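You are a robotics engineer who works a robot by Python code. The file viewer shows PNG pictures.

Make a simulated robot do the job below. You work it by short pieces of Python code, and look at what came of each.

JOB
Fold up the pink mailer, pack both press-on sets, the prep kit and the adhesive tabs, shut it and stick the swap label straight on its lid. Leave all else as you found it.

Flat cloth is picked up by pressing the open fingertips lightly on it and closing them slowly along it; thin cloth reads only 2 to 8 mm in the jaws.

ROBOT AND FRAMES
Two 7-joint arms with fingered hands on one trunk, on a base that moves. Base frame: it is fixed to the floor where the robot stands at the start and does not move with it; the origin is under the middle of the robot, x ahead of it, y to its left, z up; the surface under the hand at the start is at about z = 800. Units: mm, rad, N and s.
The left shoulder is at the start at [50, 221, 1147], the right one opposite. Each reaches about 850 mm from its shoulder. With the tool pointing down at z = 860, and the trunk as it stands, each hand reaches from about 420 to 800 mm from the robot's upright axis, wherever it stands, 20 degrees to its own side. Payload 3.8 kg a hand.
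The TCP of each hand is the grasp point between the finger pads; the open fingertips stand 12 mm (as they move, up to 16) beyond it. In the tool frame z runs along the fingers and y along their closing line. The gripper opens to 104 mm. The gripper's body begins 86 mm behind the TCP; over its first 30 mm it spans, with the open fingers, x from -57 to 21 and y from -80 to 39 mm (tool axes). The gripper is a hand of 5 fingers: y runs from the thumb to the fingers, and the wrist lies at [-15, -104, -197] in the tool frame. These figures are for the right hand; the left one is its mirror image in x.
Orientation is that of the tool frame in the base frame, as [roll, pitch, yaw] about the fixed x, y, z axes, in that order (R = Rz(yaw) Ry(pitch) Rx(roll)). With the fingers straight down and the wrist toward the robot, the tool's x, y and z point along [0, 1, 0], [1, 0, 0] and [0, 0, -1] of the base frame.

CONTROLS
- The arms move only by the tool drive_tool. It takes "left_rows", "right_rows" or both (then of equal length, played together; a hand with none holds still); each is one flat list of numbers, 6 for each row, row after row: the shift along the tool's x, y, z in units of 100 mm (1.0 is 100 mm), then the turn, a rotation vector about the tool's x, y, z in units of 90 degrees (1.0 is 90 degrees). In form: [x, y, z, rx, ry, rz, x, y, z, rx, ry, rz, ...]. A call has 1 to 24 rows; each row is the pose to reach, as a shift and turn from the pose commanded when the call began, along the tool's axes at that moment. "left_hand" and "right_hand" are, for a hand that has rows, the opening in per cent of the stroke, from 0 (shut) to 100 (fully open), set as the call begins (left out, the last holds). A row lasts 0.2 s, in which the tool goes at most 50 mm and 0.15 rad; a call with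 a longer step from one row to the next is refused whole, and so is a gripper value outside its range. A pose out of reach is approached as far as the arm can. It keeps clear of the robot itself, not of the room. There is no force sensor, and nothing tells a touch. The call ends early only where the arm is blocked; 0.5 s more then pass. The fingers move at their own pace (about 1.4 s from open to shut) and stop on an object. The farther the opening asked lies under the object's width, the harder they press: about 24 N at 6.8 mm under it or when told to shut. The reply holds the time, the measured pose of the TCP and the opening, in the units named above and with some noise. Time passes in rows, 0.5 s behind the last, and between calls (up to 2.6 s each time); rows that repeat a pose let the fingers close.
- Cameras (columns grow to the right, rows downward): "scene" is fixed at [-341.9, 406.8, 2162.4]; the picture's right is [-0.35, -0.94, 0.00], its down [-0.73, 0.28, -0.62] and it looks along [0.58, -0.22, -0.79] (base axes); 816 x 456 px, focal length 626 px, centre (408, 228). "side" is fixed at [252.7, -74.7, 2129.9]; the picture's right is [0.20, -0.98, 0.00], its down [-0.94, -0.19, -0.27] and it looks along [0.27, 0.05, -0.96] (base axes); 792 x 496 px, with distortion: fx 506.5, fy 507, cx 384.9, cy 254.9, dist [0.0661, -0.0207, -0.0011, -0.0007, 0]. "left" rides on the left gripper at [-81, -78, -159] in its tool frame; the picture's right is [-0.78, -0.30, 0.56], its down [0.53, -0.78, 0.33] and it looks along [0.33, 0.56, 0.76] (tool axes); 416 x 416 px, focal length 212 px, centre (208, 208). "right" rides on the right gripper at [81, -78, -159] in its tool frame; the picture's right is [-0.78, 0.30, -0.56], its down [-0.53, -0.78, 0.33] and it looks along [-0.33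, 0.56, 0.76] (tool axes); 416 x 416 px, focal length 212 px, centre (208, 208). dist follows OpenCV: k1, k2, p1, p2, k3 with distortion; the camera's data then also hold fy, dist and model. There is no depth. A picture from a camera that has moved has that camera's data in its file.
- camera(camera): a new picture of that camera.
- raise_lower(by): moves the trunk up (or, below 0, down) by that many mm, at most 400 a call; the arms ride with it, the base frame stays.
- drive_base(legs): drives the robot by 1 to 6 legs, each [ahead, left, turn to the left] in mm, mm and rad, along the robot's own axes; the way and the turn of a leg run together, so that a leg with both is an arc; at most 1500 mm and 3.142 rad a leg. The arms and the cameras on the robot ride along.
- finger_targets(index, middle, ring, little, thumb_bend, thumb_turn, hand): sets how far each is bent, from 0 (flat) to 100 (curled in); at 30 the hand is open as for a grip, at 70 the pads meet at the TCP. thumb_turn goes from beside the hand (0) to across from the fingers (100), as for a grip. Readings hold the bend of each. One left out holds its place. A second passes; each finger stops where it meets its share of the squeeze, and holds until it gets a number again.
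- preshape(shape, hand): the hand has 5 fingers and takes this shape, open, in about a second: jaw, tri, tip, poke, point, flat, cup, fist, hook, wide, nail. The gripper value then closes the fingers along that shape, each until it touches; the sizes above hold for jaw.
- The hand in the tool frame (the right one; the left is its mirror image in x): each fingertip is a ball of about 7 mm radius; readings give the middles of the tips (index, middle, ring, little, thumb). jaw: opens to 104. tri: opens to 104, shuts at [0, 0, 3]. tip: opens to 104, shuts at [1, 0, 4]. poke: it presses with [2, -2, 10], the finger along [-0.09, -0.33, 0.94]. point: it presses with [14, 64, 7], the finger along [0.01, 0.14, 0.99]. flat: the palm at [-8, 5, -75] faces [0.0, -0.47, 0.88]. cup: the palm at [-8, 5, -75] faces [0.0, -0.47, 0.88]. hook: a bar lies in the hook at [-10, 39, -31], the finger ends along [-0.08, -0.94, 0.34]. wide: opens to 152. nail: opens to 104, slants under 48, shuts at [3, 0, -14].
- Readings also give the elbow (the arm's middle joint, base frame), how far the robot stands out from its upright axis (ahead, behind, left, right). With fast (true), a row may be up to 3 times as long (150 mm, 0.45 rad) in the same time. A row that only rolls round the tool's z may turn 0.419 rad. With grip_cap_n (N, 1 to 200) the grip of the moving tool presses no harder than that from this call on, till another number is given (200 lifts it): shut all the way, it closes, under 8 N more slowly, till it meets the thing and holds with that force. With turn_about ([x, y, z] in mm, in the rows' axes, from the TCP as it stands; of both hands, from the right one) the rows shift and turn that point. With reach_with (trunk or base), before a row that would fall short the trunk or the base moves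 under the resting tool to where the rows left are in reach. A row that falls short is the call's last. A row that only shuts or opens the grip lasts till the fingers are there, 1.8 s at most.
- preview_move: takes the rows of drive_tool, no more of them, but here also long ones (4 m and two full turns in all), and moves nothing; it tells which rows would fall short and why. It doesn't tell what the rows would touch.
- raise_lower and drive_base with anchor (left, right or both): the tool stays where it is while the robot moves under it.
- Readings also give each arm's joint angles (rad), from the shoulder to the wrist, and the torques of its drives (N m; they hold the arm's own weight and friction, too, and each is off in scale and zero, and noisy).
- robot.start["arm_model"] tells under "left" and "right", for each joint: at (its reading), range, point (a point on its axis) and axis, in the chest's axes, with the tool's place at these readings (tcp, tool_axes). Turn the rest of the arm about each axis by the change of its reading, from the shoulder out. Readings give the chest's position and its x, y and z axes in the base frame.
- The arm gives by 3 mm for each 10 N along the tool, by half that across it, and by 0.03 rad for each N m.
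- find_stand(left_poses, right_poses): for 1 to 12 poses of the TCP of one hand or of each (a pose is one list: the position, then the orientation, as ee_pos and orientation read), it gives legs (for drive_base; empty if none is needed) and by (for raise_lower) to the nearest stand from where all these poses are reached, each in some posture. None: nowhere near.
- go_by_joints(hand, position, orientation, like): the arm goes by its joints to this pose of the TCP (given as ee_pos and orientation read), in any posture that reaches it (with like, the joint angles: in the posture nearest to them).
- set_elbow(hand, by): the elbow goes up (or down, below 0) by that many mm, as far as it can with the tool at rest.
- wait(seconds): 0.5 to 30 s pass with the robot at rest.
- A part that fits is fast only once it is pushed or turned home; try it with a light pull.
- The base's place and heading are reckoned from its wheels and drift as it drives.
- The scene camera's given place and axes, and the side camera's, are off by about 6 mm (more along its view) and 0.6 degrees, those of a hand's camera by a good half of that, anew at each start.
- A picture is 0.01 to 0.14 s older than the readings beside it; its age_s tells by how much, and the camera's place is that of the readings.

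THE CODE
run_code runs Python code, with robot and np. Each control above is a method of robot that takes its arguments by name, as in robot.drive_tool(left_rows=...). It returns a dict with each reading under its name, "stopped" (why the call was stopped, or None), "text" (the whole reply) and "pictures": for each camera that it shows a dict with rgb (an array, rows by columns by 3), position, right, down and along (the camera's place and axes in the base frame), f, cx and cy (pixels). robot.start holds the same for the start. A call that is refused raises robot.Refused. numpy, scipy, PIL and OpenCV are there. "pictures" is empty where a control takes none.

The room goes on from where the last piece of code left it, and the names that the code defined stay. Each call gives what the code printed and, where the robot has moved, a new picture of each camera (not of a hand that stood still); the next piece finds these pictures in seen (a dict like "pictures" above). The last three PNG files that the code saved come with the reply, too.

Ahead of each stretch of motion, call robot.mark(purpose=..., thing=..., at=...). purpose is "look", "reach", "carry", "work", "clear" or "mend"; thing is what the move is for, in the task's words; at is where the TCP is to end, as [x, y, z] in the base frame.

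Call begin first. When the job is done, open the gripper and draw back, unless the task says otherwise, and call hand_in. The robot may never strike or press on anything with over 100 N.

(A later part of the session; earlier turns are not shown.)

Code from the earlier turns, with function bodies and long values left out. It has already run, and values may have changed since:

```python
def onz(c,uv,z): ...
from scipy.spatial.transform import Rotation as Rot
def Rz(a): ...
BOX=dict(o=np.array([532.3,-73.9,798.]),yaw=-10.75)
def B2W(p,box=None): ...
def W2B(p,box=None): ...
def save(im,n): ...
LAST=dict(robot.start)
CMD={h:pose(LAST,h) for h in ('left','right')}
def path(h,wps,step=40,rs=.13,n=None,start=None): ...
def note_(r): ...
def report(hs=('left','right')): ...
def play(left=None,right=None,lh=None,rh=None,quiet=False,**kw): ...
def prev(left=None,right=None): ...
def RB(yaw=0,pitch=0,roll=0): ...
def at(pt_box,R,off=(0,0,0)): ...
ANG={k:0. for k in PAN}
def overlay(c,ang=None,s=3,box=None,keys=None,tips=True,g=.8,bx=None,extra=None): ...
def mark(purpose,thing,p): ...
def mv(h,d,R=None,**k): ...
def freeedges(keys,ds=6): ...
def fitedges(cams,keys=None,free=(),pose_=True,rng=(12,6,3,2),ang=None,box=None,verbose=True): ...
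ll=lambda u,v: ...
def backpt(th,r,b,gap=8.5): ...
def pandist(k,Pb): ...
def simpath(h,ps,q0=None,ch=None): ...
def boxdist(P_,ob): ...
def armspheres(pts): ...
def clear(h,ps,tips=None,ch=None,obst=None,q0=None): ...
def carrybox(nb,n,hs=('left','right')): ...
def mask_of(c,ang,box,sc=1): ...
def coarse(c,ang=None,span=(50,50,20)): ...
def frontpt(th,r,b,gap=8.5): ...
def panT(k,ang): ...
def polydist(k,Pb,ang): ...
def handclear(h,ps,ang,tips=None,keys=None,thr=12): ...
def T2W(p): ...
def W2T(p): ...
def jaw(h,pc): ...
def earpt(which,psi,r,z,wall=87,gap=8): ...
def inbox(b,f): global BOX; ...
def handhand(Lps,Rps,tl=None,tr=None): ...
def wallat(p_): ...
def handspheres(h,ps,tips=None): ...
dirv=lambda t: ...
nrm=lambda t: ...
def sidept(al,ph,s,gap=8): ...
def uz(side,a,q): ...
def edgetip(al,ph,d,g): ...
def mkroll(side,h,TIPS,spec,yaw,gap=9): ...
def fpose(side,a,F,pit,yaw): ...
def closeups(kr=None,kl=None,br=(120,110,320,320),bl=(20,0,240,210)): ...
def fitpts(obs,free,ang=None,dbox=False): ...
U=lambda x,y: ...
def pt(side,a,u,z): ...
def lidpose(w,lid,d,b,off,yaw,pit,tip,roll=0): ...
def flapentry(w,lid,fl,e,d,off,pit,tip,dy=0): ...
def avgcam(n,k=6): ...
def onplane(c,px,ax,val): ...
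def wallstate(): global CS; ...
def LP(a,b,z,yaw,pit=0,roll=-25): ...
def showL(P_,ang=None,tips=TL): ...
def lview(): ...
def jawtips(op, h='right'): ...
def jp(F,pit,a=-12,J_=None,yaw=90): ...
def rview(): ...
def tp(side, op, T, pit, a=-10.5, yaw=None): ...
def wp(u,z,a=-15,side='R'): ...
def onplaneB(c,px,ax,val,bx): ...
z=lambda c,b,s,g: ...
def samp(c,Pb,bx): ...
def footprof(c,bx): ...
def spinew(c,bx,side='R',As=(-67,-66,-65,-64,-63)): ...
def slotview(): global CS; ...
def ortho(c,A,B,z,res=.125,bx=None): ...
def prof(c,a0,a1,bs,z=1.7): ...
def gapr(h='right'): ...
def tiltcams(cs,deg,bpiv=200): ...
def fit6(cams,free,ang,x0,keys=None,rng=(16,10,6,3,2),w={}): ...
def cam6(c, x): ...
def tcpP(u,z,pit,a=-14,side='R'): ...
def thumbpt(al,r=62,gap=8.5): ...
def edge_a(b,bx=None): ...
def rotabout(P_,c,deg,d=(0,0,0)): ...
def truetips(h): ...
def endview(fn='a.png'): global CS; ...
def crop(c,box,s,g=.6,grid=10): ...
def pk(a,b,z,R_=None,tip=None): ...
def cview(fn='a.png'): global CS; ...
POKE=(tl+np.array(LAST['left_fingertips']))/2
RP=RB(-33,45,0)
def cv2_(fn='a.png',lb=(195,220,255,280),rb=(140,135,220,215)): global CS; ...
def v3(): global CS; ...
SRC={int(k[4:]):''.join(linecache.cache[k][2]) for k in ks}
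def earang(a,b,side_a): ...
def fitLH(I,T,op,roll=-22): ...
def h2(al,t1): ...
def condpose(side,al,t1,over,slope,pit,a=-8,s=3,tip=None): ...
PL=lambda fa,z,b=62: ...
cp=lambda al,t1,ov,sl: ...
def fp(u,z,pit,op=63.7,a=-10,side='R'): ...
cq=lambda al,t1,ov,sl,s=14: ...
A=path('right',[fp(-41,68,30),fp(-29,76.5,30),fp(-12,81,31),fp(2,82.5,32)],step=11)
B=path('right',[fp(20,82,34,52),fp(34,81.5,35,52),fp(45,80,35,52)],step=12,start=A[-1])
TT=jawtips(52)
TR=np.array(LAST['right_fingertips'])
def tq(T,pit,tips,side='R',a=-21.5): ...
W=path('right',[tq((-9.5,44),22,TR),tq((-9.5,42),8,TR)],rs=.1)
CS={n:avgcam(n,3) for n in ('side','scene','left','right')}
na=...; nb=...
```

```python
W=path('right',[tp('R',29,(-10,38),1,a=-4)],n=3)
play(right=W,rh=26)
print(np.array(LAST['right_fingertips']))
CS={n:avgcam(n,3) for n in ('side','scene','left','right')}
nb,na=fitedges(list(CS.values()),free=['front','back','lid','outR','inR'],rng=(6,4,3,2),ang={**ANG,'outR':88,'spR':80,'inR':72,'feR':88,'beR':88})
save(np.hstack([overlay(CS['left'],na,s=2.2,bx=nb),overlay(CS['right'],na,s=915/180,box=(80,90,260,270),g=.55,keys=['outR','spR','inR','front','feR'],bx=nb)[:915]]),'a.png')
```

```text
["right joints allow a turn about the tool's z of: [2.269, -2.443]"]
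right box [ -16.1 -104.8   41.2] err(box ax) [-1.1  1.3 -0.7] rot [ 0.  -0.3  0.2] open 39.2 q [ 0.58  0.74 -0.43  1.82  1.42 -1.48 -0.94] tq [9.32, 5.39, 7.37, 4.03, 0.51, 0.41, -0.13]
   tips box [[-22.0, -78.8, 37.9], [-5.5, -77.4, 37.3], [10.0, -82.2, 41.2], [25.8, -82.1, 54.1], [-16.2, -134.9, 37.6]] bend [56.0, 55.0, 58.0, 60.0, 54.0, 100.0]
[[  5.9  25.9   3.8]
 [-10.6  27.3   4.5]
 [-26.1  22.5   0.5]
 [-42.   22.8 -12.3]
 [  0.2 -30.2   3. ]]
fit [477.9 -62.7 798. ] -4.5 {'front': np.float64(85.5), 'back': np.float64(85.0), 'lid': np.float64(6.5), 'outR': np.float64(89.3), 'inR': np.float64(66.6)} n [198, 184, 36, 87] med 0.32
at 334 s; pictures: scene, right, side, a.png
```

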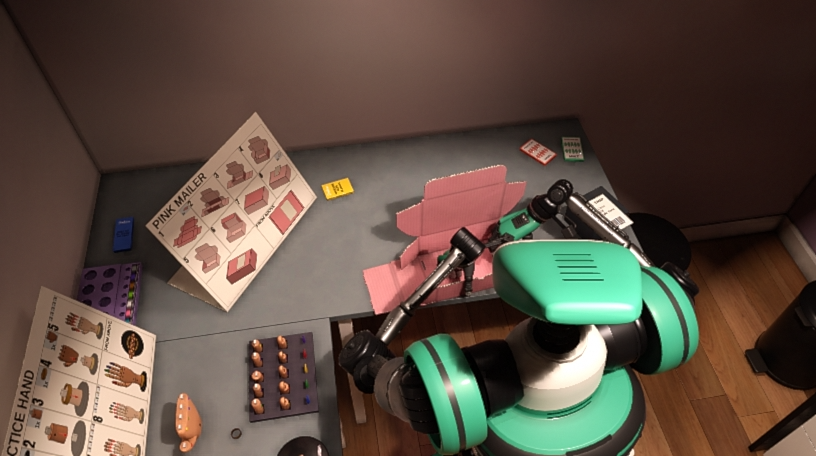

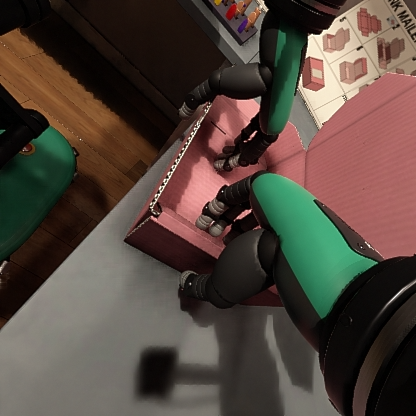

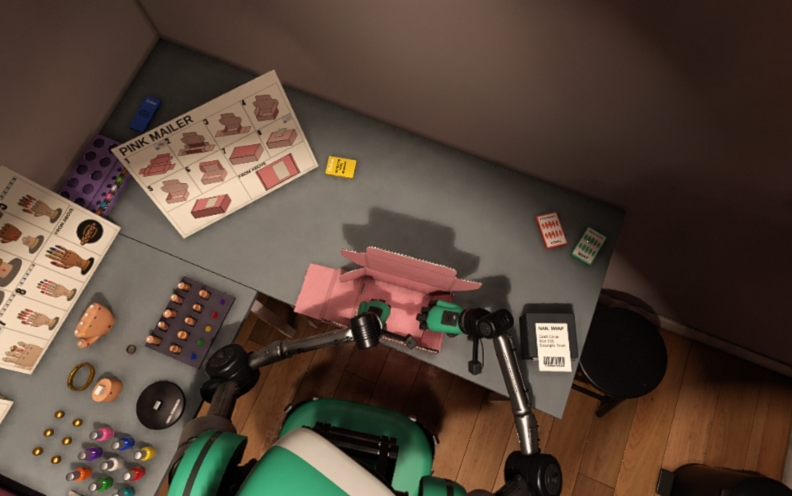

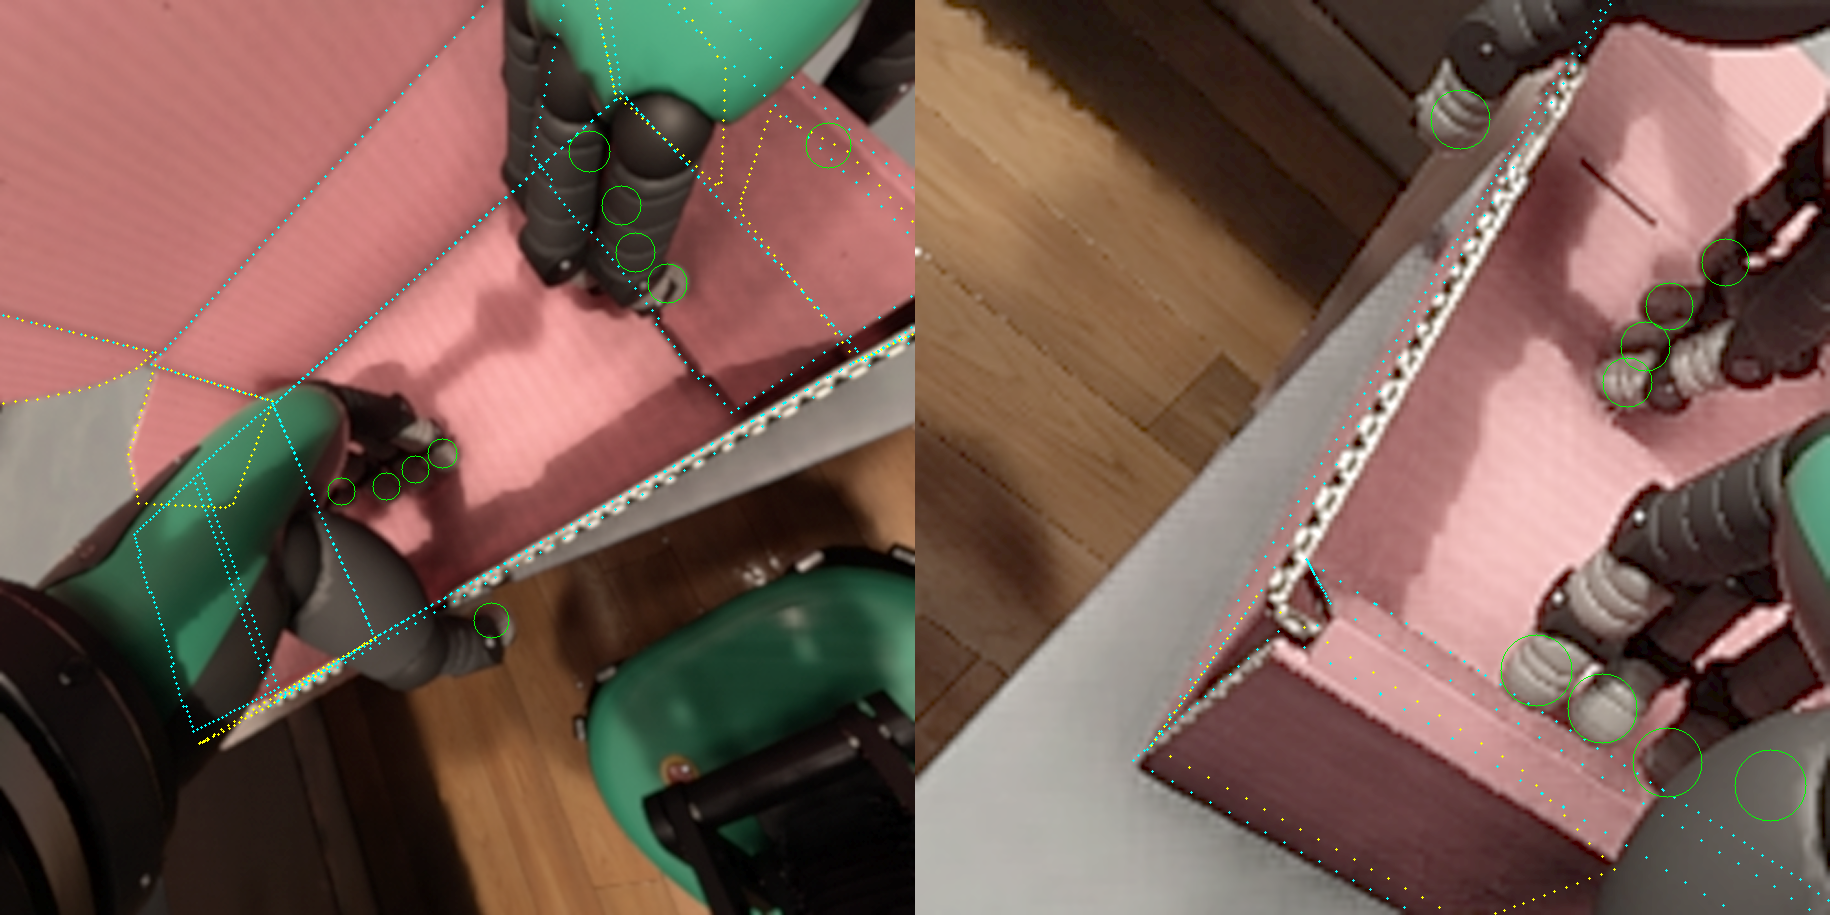

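```python
play(right=[CMD['right']]*2,rh=19)
print(np.array(LAST['right_fingertips']))
CS={n:avgcam(n,3) for n in ('side','scene','left','right')}
nb,na=fitedges(list(CS.values()),free=['front','back','lid','outR','inR'],rng=(6,4,3,2),ang={**ANG,'outR':88,'spR':80,'inR':75,'feR':88,'beR':88})
save(np.hstack([overlay(CS['left'],na,s=2.2,bx=nb),overlay(CS['right'],na,s=915/180,box=(80,90,260,270),g=.55,keys=['outR','spR','inR','front','feR'],bx=nb)[:915]]),'a.png')
print(POKE, W2B(np.zeros(3)), Rot.from_matrix(RP).as_euler('xyz',degrees=True))
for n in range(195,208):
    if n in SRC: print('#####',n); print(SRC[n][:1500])
```

```text
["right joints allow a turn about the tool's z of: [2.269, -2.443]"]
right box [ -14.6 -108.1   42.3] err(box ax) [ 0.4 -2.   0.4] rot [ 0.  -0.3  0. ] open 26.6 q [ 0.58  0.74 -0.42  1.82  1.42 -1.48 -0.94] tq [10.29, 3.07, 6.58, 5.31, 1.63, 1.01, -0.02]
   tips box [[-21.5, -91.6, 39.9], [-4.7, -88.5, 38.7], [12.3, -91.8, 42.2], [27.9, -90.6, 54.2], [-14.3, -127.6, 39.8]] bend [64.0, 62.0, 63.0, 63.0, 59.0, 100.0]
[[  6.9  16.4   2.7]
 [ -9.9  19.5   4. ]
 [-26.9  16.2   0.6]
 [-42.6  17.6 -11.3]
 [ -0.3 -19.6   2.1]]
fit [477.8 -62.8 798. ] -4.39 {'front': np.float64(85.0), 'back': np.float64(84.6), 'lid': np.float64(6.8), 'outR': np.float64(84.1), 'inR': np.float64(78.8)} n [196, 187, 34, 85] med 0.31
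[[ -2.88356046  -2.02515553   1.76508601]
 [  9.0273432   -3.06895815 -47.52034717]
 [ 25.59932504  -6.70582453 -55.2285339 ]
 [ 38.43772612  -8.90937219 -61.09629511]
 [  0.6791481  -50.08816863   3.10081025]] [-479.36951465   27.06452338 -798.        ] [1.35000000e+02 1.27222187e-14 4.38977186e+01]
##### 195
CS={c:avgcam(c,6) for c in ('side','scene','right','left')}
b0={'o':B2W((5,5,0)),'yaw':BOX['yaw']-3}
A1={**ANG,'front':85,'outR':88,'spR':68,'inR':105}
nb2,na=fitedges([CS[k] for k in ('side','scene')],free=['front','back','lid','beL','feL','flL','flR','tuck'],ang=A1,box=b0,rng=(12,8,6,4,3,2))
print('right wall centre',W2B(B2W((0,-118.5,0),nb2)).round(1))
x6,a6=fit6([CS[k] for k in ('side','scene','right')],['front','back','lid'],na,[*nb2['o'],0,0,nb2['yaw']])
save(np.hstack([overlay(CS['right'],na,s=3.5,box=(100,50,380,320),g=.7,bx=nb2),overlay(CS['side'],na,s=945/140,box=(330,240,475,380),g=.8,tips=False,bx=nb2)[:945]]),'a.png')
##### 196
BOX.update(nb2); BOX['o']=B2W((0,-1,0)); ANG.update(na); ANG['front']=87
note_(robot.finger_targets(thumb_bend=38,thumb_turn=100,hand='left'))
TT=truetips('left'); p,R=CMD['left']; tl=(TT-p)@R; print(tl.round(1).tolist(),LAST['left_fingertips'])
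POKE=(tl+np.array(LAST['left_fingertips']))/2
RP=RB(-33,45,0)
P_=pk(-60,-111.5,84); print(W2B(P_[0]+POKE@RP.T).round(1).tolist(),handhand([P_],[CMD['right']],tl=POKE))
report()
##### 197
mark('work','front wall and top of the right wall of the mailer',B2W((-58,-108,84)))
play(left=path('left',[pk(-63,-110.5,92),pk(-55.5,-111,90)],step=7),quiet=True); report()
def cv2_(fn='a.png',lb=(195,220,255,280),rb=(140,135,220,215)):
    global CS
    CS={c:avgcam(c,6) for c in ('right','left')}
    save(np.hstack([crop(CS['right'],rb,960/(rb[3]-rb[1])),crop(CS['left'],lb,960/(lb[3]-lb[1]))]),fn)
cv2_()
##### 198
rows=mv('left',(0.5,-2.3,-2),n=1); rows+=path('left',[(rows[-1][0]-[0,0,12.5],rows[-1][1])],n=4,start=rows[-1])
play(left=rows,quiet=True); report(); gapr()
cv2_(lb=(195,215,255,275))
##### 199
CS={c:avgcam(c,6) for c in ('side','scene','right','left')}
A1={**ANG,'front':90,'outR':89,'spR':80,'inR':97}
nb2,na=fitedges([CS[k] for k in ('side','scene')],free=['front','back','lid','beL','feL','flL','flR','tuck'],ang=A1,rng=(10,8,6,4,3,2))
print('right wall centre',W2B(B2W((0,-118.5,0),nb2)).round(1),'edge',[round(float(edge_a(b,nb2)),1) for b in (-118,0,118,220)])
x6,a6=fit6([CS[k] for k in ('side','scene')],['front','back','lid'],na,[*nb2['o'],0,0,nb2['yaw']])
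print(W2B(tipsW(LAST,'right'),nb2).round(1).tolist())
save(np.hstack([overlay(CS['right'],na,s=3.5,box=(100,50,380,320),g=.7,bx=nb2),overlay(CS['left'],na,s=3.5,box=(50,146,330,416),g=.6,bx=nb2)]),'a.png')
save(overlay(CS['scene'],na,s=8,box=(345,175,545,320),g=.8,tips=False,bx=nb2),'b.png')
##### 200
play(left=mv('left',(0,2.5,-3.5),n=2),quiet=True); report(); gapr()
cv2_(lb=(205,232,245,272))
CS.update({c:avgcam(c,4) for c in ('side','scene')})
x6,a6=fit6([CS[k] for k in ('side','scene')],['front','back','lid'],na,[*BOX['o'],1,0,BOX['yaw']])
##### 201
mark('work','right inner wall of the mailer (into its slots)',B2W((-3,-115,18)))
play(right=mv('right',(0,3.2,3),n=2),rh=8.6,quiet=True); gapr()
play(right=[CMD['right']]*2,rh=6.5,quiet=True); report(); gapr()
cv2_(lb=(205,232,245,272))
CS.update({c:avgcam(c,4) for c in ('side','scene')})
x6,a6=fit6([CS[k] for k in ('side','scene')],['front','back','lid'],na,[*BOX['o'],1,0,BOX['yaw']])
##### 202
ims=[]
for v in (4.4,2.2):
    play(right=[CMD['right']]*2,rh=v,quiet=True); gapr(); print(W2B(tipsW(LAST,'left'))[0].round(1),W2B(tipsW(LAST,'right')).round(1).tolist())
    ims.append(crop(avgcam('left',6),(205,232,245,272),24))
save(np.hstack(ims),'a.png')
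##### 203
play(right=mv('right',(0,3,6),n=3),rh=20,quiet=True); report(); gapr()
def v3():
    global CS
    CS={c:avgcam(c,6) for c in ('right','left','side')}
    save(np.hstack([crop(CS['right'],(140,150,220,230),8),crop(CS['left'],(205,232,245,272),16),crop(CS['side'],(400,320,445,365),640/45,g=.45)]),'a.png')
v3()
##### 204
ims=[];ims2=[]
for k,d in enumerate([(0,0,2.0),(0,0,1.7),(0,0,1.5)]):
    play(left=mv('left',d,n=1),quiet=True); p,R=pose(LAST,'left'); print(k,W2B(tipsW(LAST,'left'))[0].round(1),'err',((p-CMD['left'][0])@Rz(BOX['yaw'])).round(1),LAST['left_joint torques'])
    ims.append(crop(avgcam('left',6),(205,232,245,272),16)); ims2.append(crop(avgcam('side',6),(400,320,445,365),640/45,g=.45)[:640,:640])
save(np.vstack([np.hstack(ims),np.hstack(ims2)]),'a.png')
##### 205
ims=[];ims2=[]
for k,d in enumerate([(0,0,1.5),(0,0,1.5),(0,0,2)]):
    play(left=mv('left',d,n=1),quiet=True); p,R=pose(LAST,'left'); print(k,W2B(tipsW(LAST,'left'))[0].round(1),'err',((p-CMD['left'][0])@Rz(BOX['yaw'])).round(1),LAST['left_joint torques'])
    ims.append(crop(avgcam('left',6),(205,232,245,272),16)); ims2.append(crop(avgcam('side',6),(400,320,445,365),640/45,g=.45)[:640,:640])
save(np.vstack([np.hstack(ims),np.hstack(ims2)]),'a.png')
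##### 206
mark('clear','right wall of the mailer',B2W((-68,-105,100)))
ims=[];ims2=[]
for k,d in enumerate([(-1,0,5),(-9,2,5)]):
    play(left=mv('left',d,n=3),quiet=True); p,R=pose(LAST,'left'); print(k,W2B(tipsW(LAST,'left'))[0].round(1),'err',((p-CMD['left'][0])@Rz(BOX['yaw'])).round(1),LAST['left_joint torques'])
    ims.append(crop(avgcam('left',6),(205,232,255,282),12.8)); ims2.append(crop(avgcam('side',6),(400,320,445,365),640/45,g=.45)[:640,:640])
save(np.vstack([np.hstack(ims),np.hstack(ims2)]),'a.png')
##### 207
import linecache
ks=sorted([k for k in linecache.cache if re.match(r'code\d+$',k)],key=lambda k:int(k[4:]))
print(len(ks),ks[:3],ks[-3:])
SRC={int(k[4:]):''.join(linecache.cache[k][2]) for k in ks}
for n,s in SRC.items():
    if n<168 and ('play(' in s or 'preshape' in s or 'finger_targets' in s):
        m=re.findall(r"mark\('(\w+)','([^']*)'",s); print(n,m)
at 335 s; pictures: scene, right, side, a.png
```

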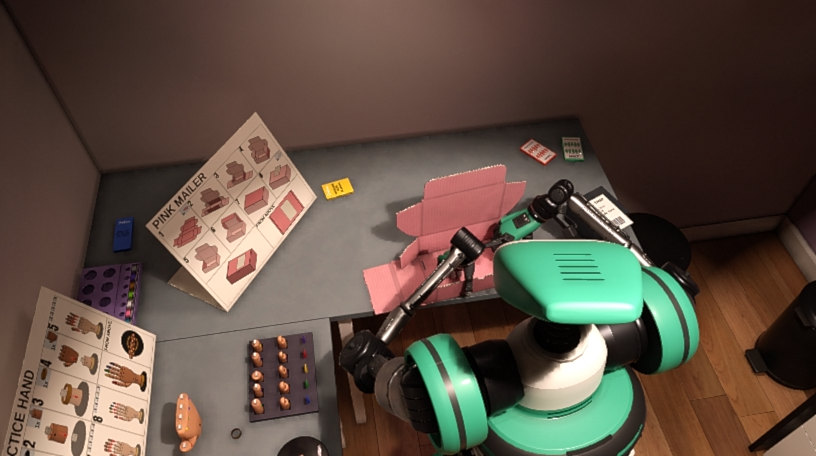

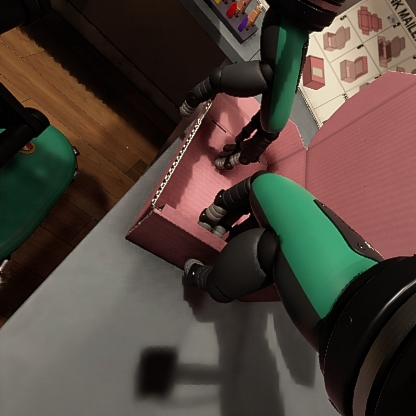

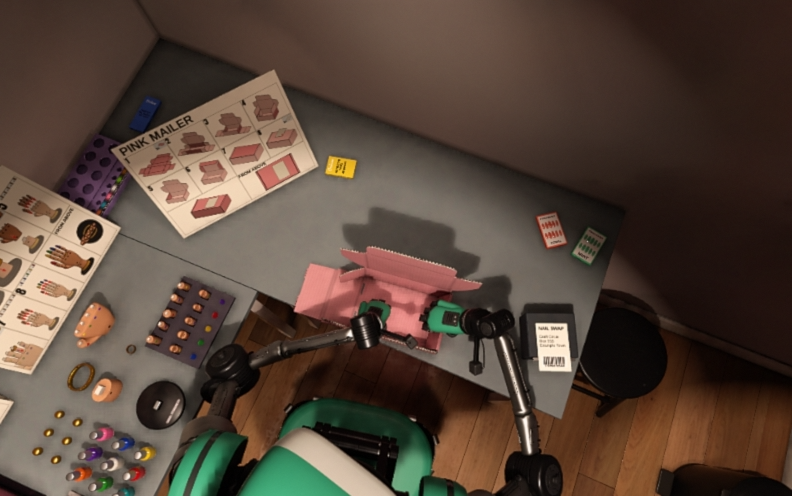

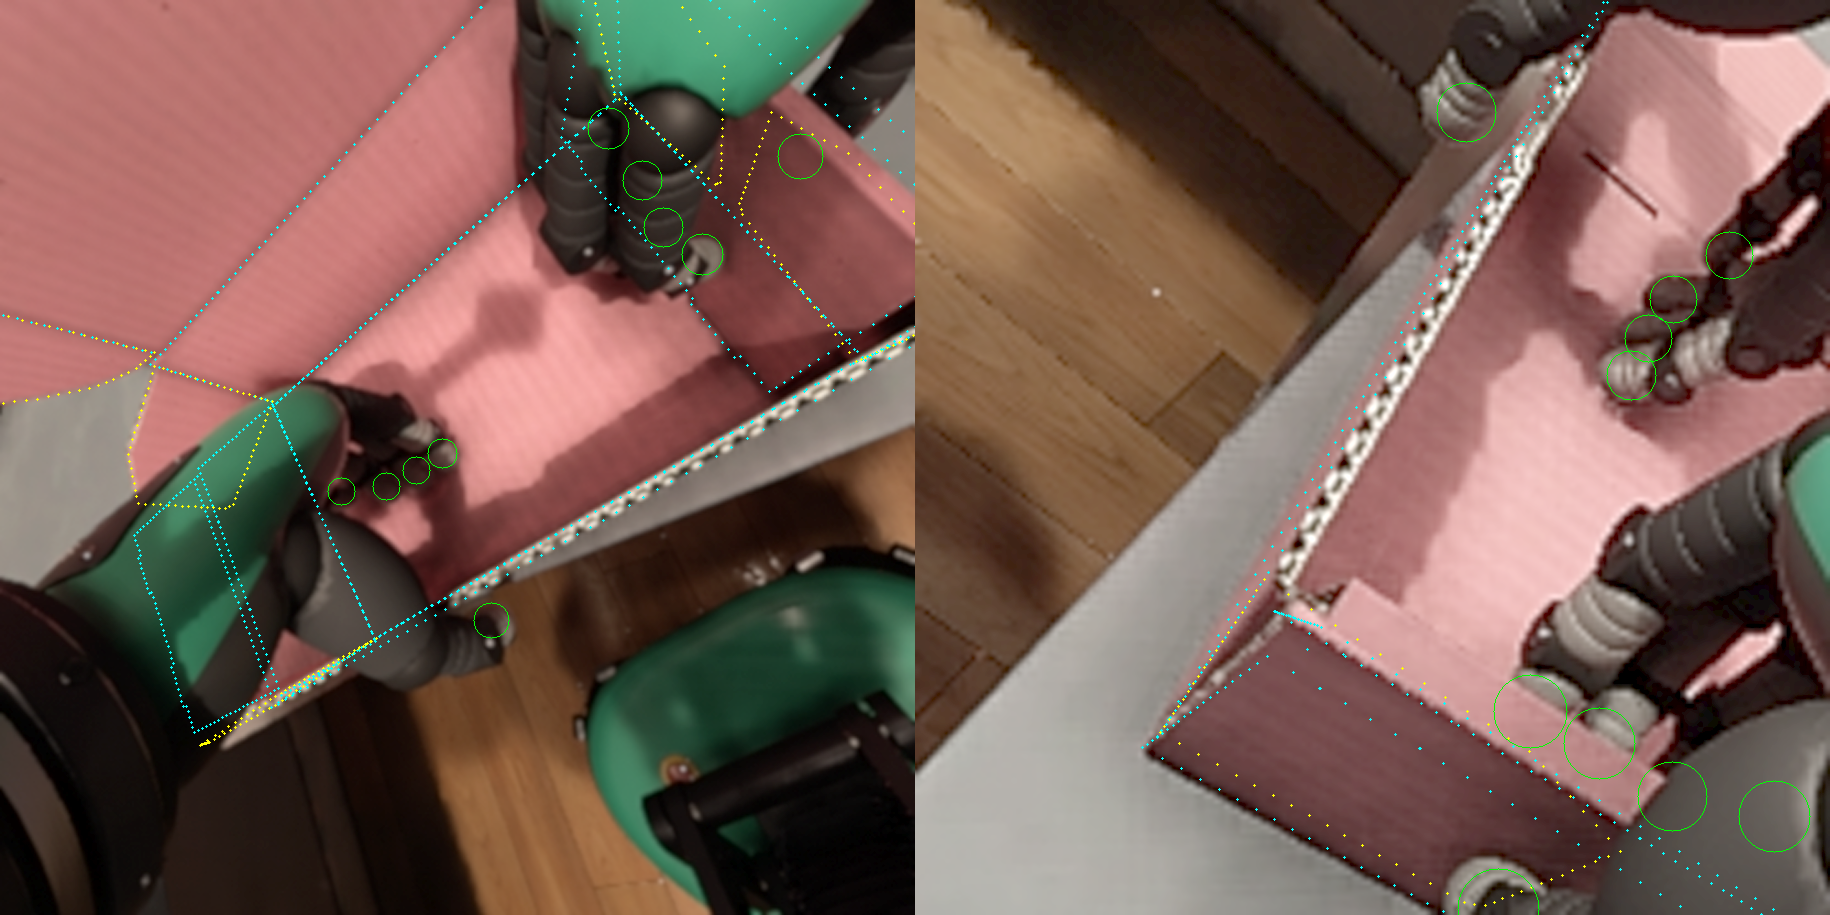

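```python
BOX.update(o=np.array([476.6,-62.3,798]),yaw=-4.3); ANG.update(front=89,back=86,lid=6,outR=90,spR=78,inR=84,feR=89,beR=89)
print('edge',edge_a(-118,BOX))
RP=RB(-33,45,0)
Rr=mv('right',(11,-1,3),n=3)
p0,R0=CMD['left']; up=lambda d,R_=None:(p0+Rz(BOX['yaw'])@np.array(d,float),R0 if R_ is None else R_)
L1=path('left',[up((-3,0,20)),up((-6,0,60)),up((-10,-8,100),RB(-8,0,0))],step=30)
for P_ in L1: print(W2B(P_[0]).round(0),handclear('left',P_,ANG),handhand([P_],Rr))
L2=path('left',[pk(-70,-50,135,RB(-22,30,0)),pk(-72,-100,108),pk(-66,-110,96)],start=L1[-1],step=35)
for P_ in L2: print(W2B(P_[0]).round(0),handclear('left',P_,ANG,POKE),handhand([P_],Rr[-1:],tl=POKE))
P_=pk(-55,-111.5,74); print(handhand([P_],Rr[-1:],tl=POKE),W2B(P_[0]+POKE@RP.T).round(0).tolist())
_=prev(L1+L2+[P_])
```

```text
edge -100.0
[-64.  39.  56.] {'front': (6.8, 39)} 73
[-67.  39.  85.] {} 76
[-68.  36. 100.] {} 74
[-69.  34. 113.] {} 72
[-71.  31. 127.] {} 69
[-70.  15. 129.] {} 78
[-70.  -2. 131.] {} 68
[-69. -18. 134.] {} 58
[-69. -35. 136.] {} 48
[-68. -52. 135.] {} 41
[-69. -70. 125.] {} 36
[-70. -89. 116.] {} 38
[ -64. -108.   99.] {'front': (7.5, 38), 'spR': (11.3, 18), 'inR': (11.3, 18)} 28
17 [[-55.0, -112.0, 74.0], [-78.0, -82.0, 108.0], [-76.0, -64.0, 111.0], [-74.0, -50.0, 114.0], [-81.0, -91.0, 39.0]]
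every row is in reach
at 335 s; pictures: scene, side
```

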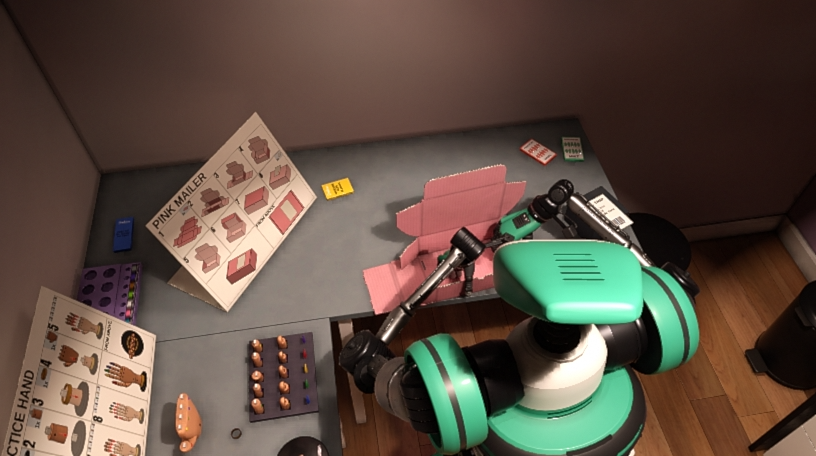

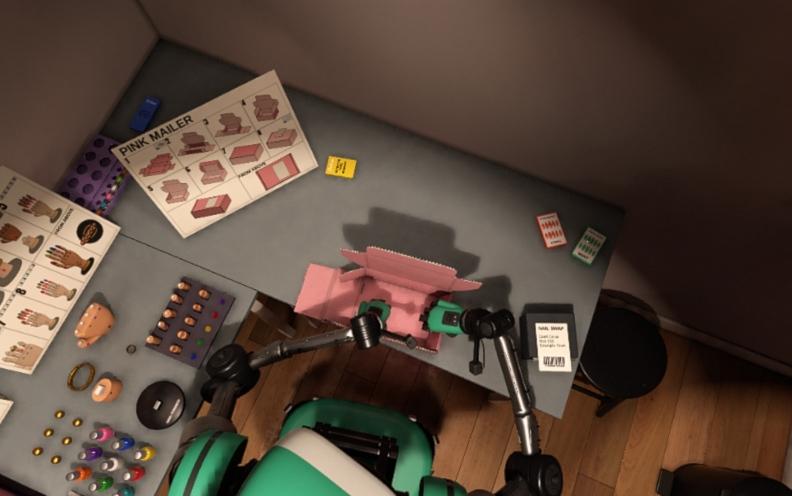

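```python
L2=path('left',[pk(-70,-50,135,RB(-22,30,0)),pk(-73,-98,110),pk(-68,-110,96)],start=L1[-1],step=35)
mark('reach','pink mailer (top of the right wall)',L2[-1])
play(left=L1+L2[:2],right=mv('right',(0,-1.5,0),n=1),quiet=True)
note_(robot.preshape(shape='poke',hand='left')); print(LAST['left_bend'],LAST['left_fingertips'])
note_(robot.finger_targets(thumb_bend=38,thumb_turn=100,hand='left')); print(LAST['left_bend'],LAST['left_fingertips'])
play(left=L2[2:]); report(['right'])
CS={n:avgcam(n,4) for n in ('side','scene','left','right')}
nb,na=fitedges([CS['side'],CS['scene']],free=['front','back','lid'],rng=(8,6,4,3,2))
print('right wall centre',W2B(B2W((0,-118.5,0),nb)).round(1))
save(np.hstack([overlay(CS['left'],na,s=3.5,box=(70,140,330,400),bx=nb,g=.6),overlay(CS['right'],na,s=910/180,box=(80,90,260,270),g=.55,keys=['outR','spR','inR','front','feR'],bx=nb)[:910]]),'a.png')
```

```text
["left joints allow a turn about the tool's z of: [4.189, -0.524]", "right joints allow a turn about the tool's z of: [2.269, -2.443]"]
[71.0, 90.0, 92.0, 93.0, 100.0, 89.0] [[-3.4, 0.2, 3.1], [9.3, -3.7, -41.4], [25.0, -7.1, -49.9], [38.6, -7.8, -57.3], [-13.7, 0.9, -36.1]]
[71.0, 93.0, 95.0, 96.0, 50.0, 100.0] [[-1.6, 0.5, 2.9], [8.7, -4.1, -47.2], [25.1, -7.1, -56.5], [36.8, -8.9, -62.7], [-3.3, -28.8, -2.3]]
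["left joints allow a turn about the tool's z of: [2.793, -1.396]"]
left box [ -65.8 -107.7   99.6] err(box ax) [ 0.5 -0.1  0.9] rot [-0.  -0.1  0.1] open 35.9 q [ 0.96  0.39 -1.58  2.1  -0.54 -1.05  1.39] tq [9.73, -0.48, 4.74, 5.96, -0.92, 0.05, 0.28]
   tips box [[-64.7, -110.4, 97.9], [-91.6, -80.7, 130.0], [-90.0, -62.2, 134.5], [-88.4, -49.3, 137.6], [-93.4, -89.8, 62.3]] bend [71.0, 93.0, 95.0, 96.0, 38.0, 99.0]
right box [ -15.9 -106.8   41.6] err(box ax) [-0.6  0.6 -0.3] rot [ 0.1 -0.1  0.2] open 22.5 q [ 0.58  0.75 -0.42  1.82  1.42 -1.48 -0.94] tq [10.03, 5.16, 7.2, 3.97, 0.68, 0.38, -0.07]
   tips box [[-22.3, -87.6, 38.1], [-4.7, -86.8, 38.6], [10.9, -90.4, 41.4], [26.0, -90.8, 53.8], [-15.8, -127.8, 38.4]] bend [61.0, 60.0, 63.0, 65.0, 61.0, 100.0]
fit [477.2 -60.1 798. ] -4.93 {'front': np.float64(82.4), 'back': np.float64(84.2), 'lid': np.float64(6.8)} n [181, 206] med 0.26
right wall centre [  -0.9 -116.2    0. ]
at 343 s; pictures: scene, left, side, a.png
```

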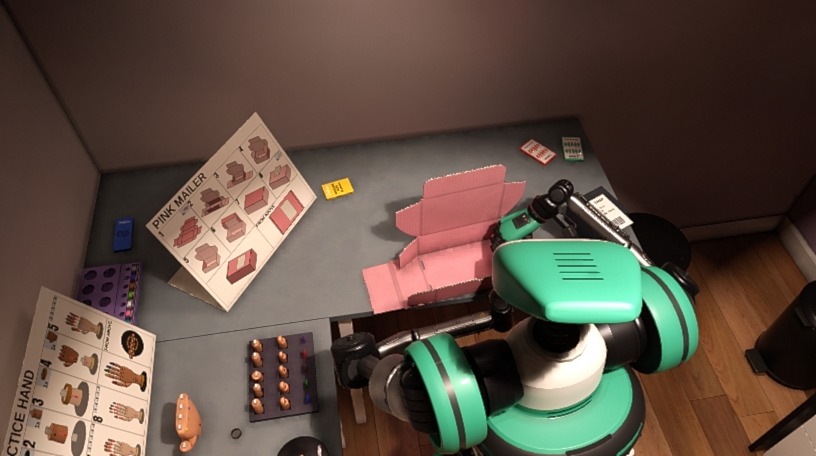

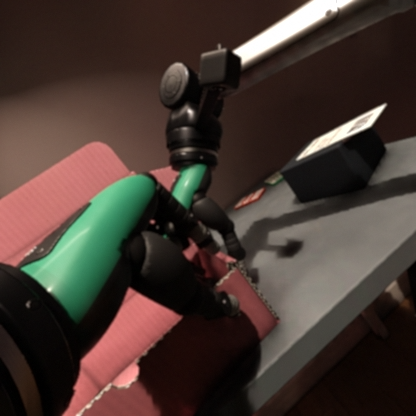

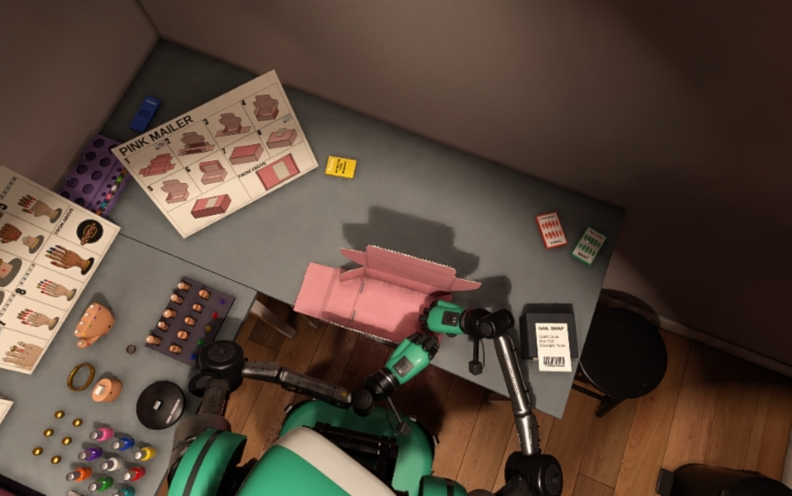

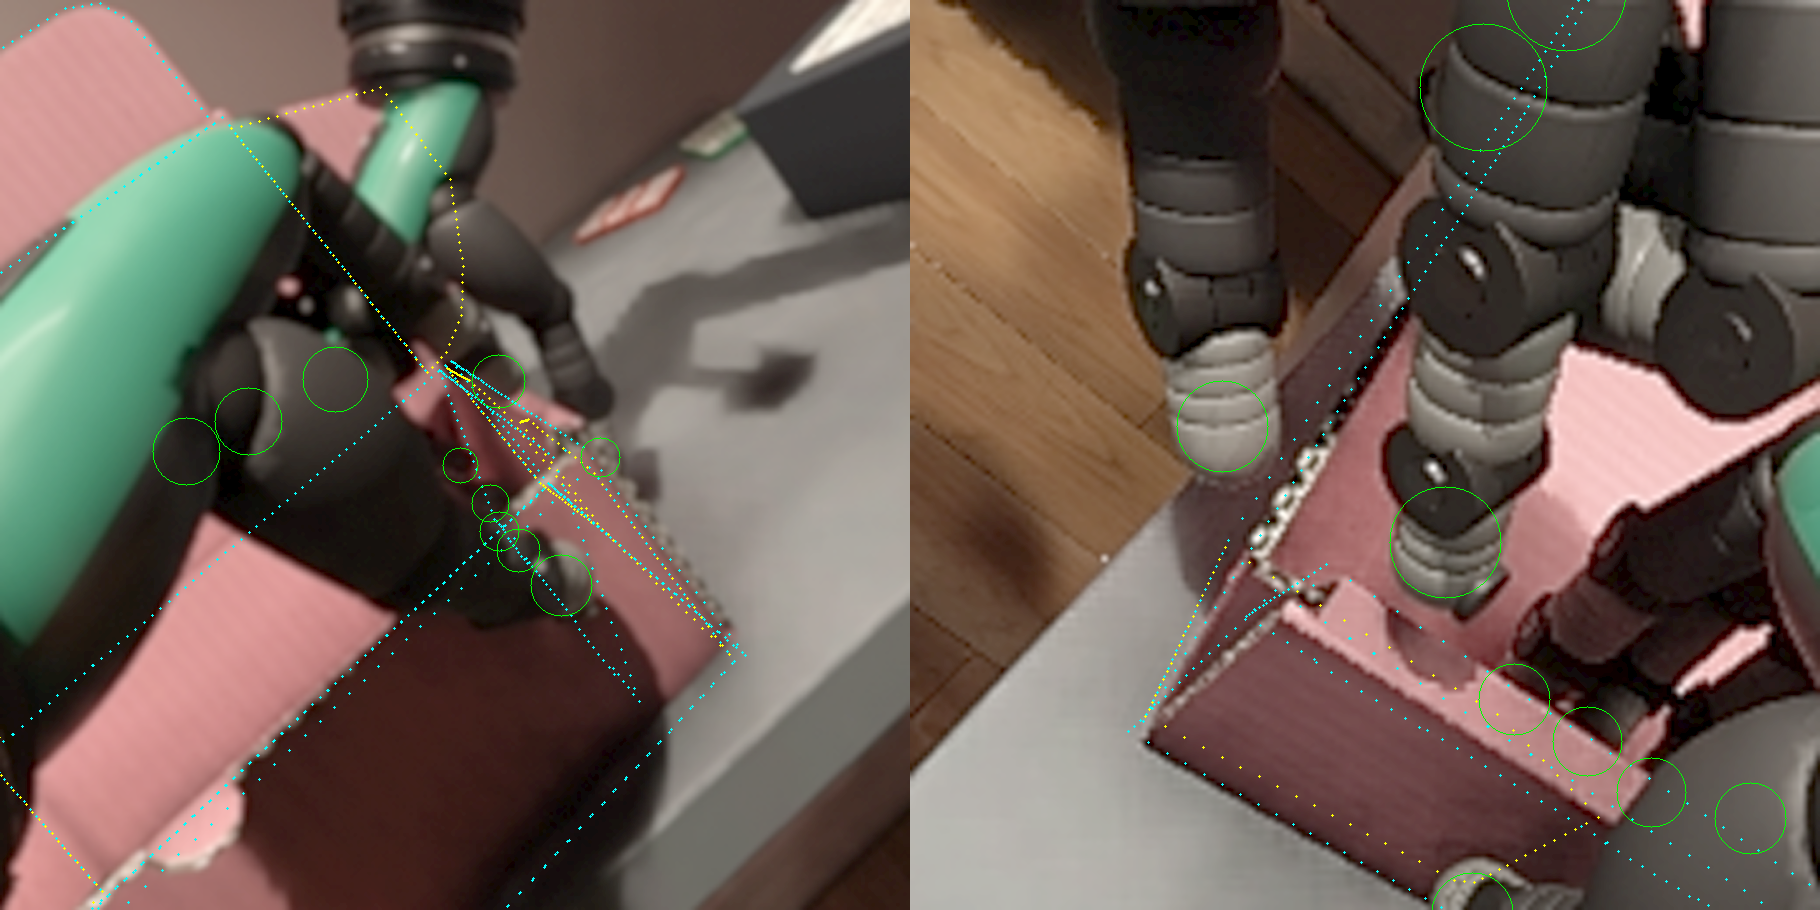

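```python
c=CS['right']; s_=910/180
px=lambda X,Y:((X-910)/s_+80,Y/s_+90)
for nm,(X,Y),z in [('spine inner front',(1345,577),77),('outer top front',(1285,607),75),('spine inner mid',(1600,735),77),('outer top mid',(1500,743),75),('base corner',(1143,742),1),('front top corner',(1252,560),74)]:
    print(nm,W2B(onz(c,px(X,Y),798+z)).round(1))
print(W2B(B2W((0,-118.5,0),nb)),W2B(B2W((-74.2,-118.5,0),nb)))
```

```text
spine inner front [ -69.5 -109.4   77. ]
outer top front [ -74.3 -117.1   75. ]
spine inner mid [ -24.1 -108.3   77. ]
outer top mid [ -38.2 -117.4   75. ]
base corner [ -73.2 -115.9    1. ]
front top corner [ -81.  -113.2   74. ]
[  -0.90434401 -116.24822197    0.        ] [ -75.09986329 -115.4327957     0.        ]
at 343 s; pictures: none, as the robot has not moved
```

```python
BOX['o']=B2W((-0.3,2.2,0)); BOX['yaw']=-4.7
POKE=np.array(LAST['left_fingertips'])
print(W2B(CMD['left'][0]+POKE@CMD['left'][1].T).round(1)[[0,4]])
mark('work','pink mailer (front wall upright, press the top of the right wall)',pk(-55,-110.5,72))
play(left=path('left',[pk(-59,-110.8,91),pk(-54.5,-110.8,87)],step=6))
cv2_('a.png',lb=(195,220,255,280),rb=(140,170,220,250))
play(left=path('left',[pk(-54.5,-110.8,80),pk(-54.5,-110.3,71)],step=4)); report(['right'])
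cv2_('b.png',lb=(195,220,255,280),rb=(140,170,220,250))
```

```text
[[ -64.  -113.    97. ]
 [ -93.   -92.5   61.4]]
["left joints allow a turn about the tool's z of: [5.934, -1.396]"]
left box [ -56.5 -109.5   89.8] err(box ax) [-0.8 -1.4  1.1] rot [-0.1  0.1  0.2] open 36.4 q [ 0.95  0.39 -1.58  2.06 -0.56 -1.01  1.41] tq [9.9, -1.02, 3.74, 5.24, -1.11, -0.07, 0.37]
   tips box [[-55.3, -112.2, 88.1], [-82.4, -82.7, 120.3], [-81.0, -64.2, 124.7], [-79.5, -51.3, 127.8], [-85.3, -91.1, 52.6]] bend [71.0, 93.0, 95.0, 96.0, 39.0, 99.0]
["left joints allow a turn about the tool's z of: [5.76, -1.396]"]
left box [ -58.  -107.9   83.2] err(box ax) [-2.4 -0.3 10.5] rot [-0.7 -0.7 -0.1] open 40.3 q [ 0.92  0.4  -1.58  2.04 -0.61 -0.99  1.44] tq [4.72, 3.19, -0.13, 0.28, 1.03, -0.71, -0.02]
   tips box [[-52.2, -113.8, 84.6], [-84.2, -80.7, 113.0], [-82.7, -62.1, 117.3], [-81.2, -49.2, 120.3], [-85.7, -91.0, 44.3]] bend [66.0, 93.0, 95.0, 96.0, 41.0, 98.0]
right box [ -15.6 -108.8   41.7] err(box ax) [-1.3  1.  -0.2] rot [ 0.1 -0.2  0.2] open 22.5 q [ 0.57  0.75 -0.42  1.82  1.42 -1.48 -0.94] tq [9.97, 4.42, 6.87, 4.6, 0.97, 0.39, 0.0]
   tips box [[-22.3, -90.8, 38.2], [-4.5, -88.7, 38.7], [11.1, -92.2, 41.5], [26.1, -92.5, 54.0], [-16.2, -129.9, 39.2]] bend [61.0, 60.0, 64.0, 65.0, 61.0, 100.0]
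at 345 s; pictures: scene, left, side, a.png, b.png
```

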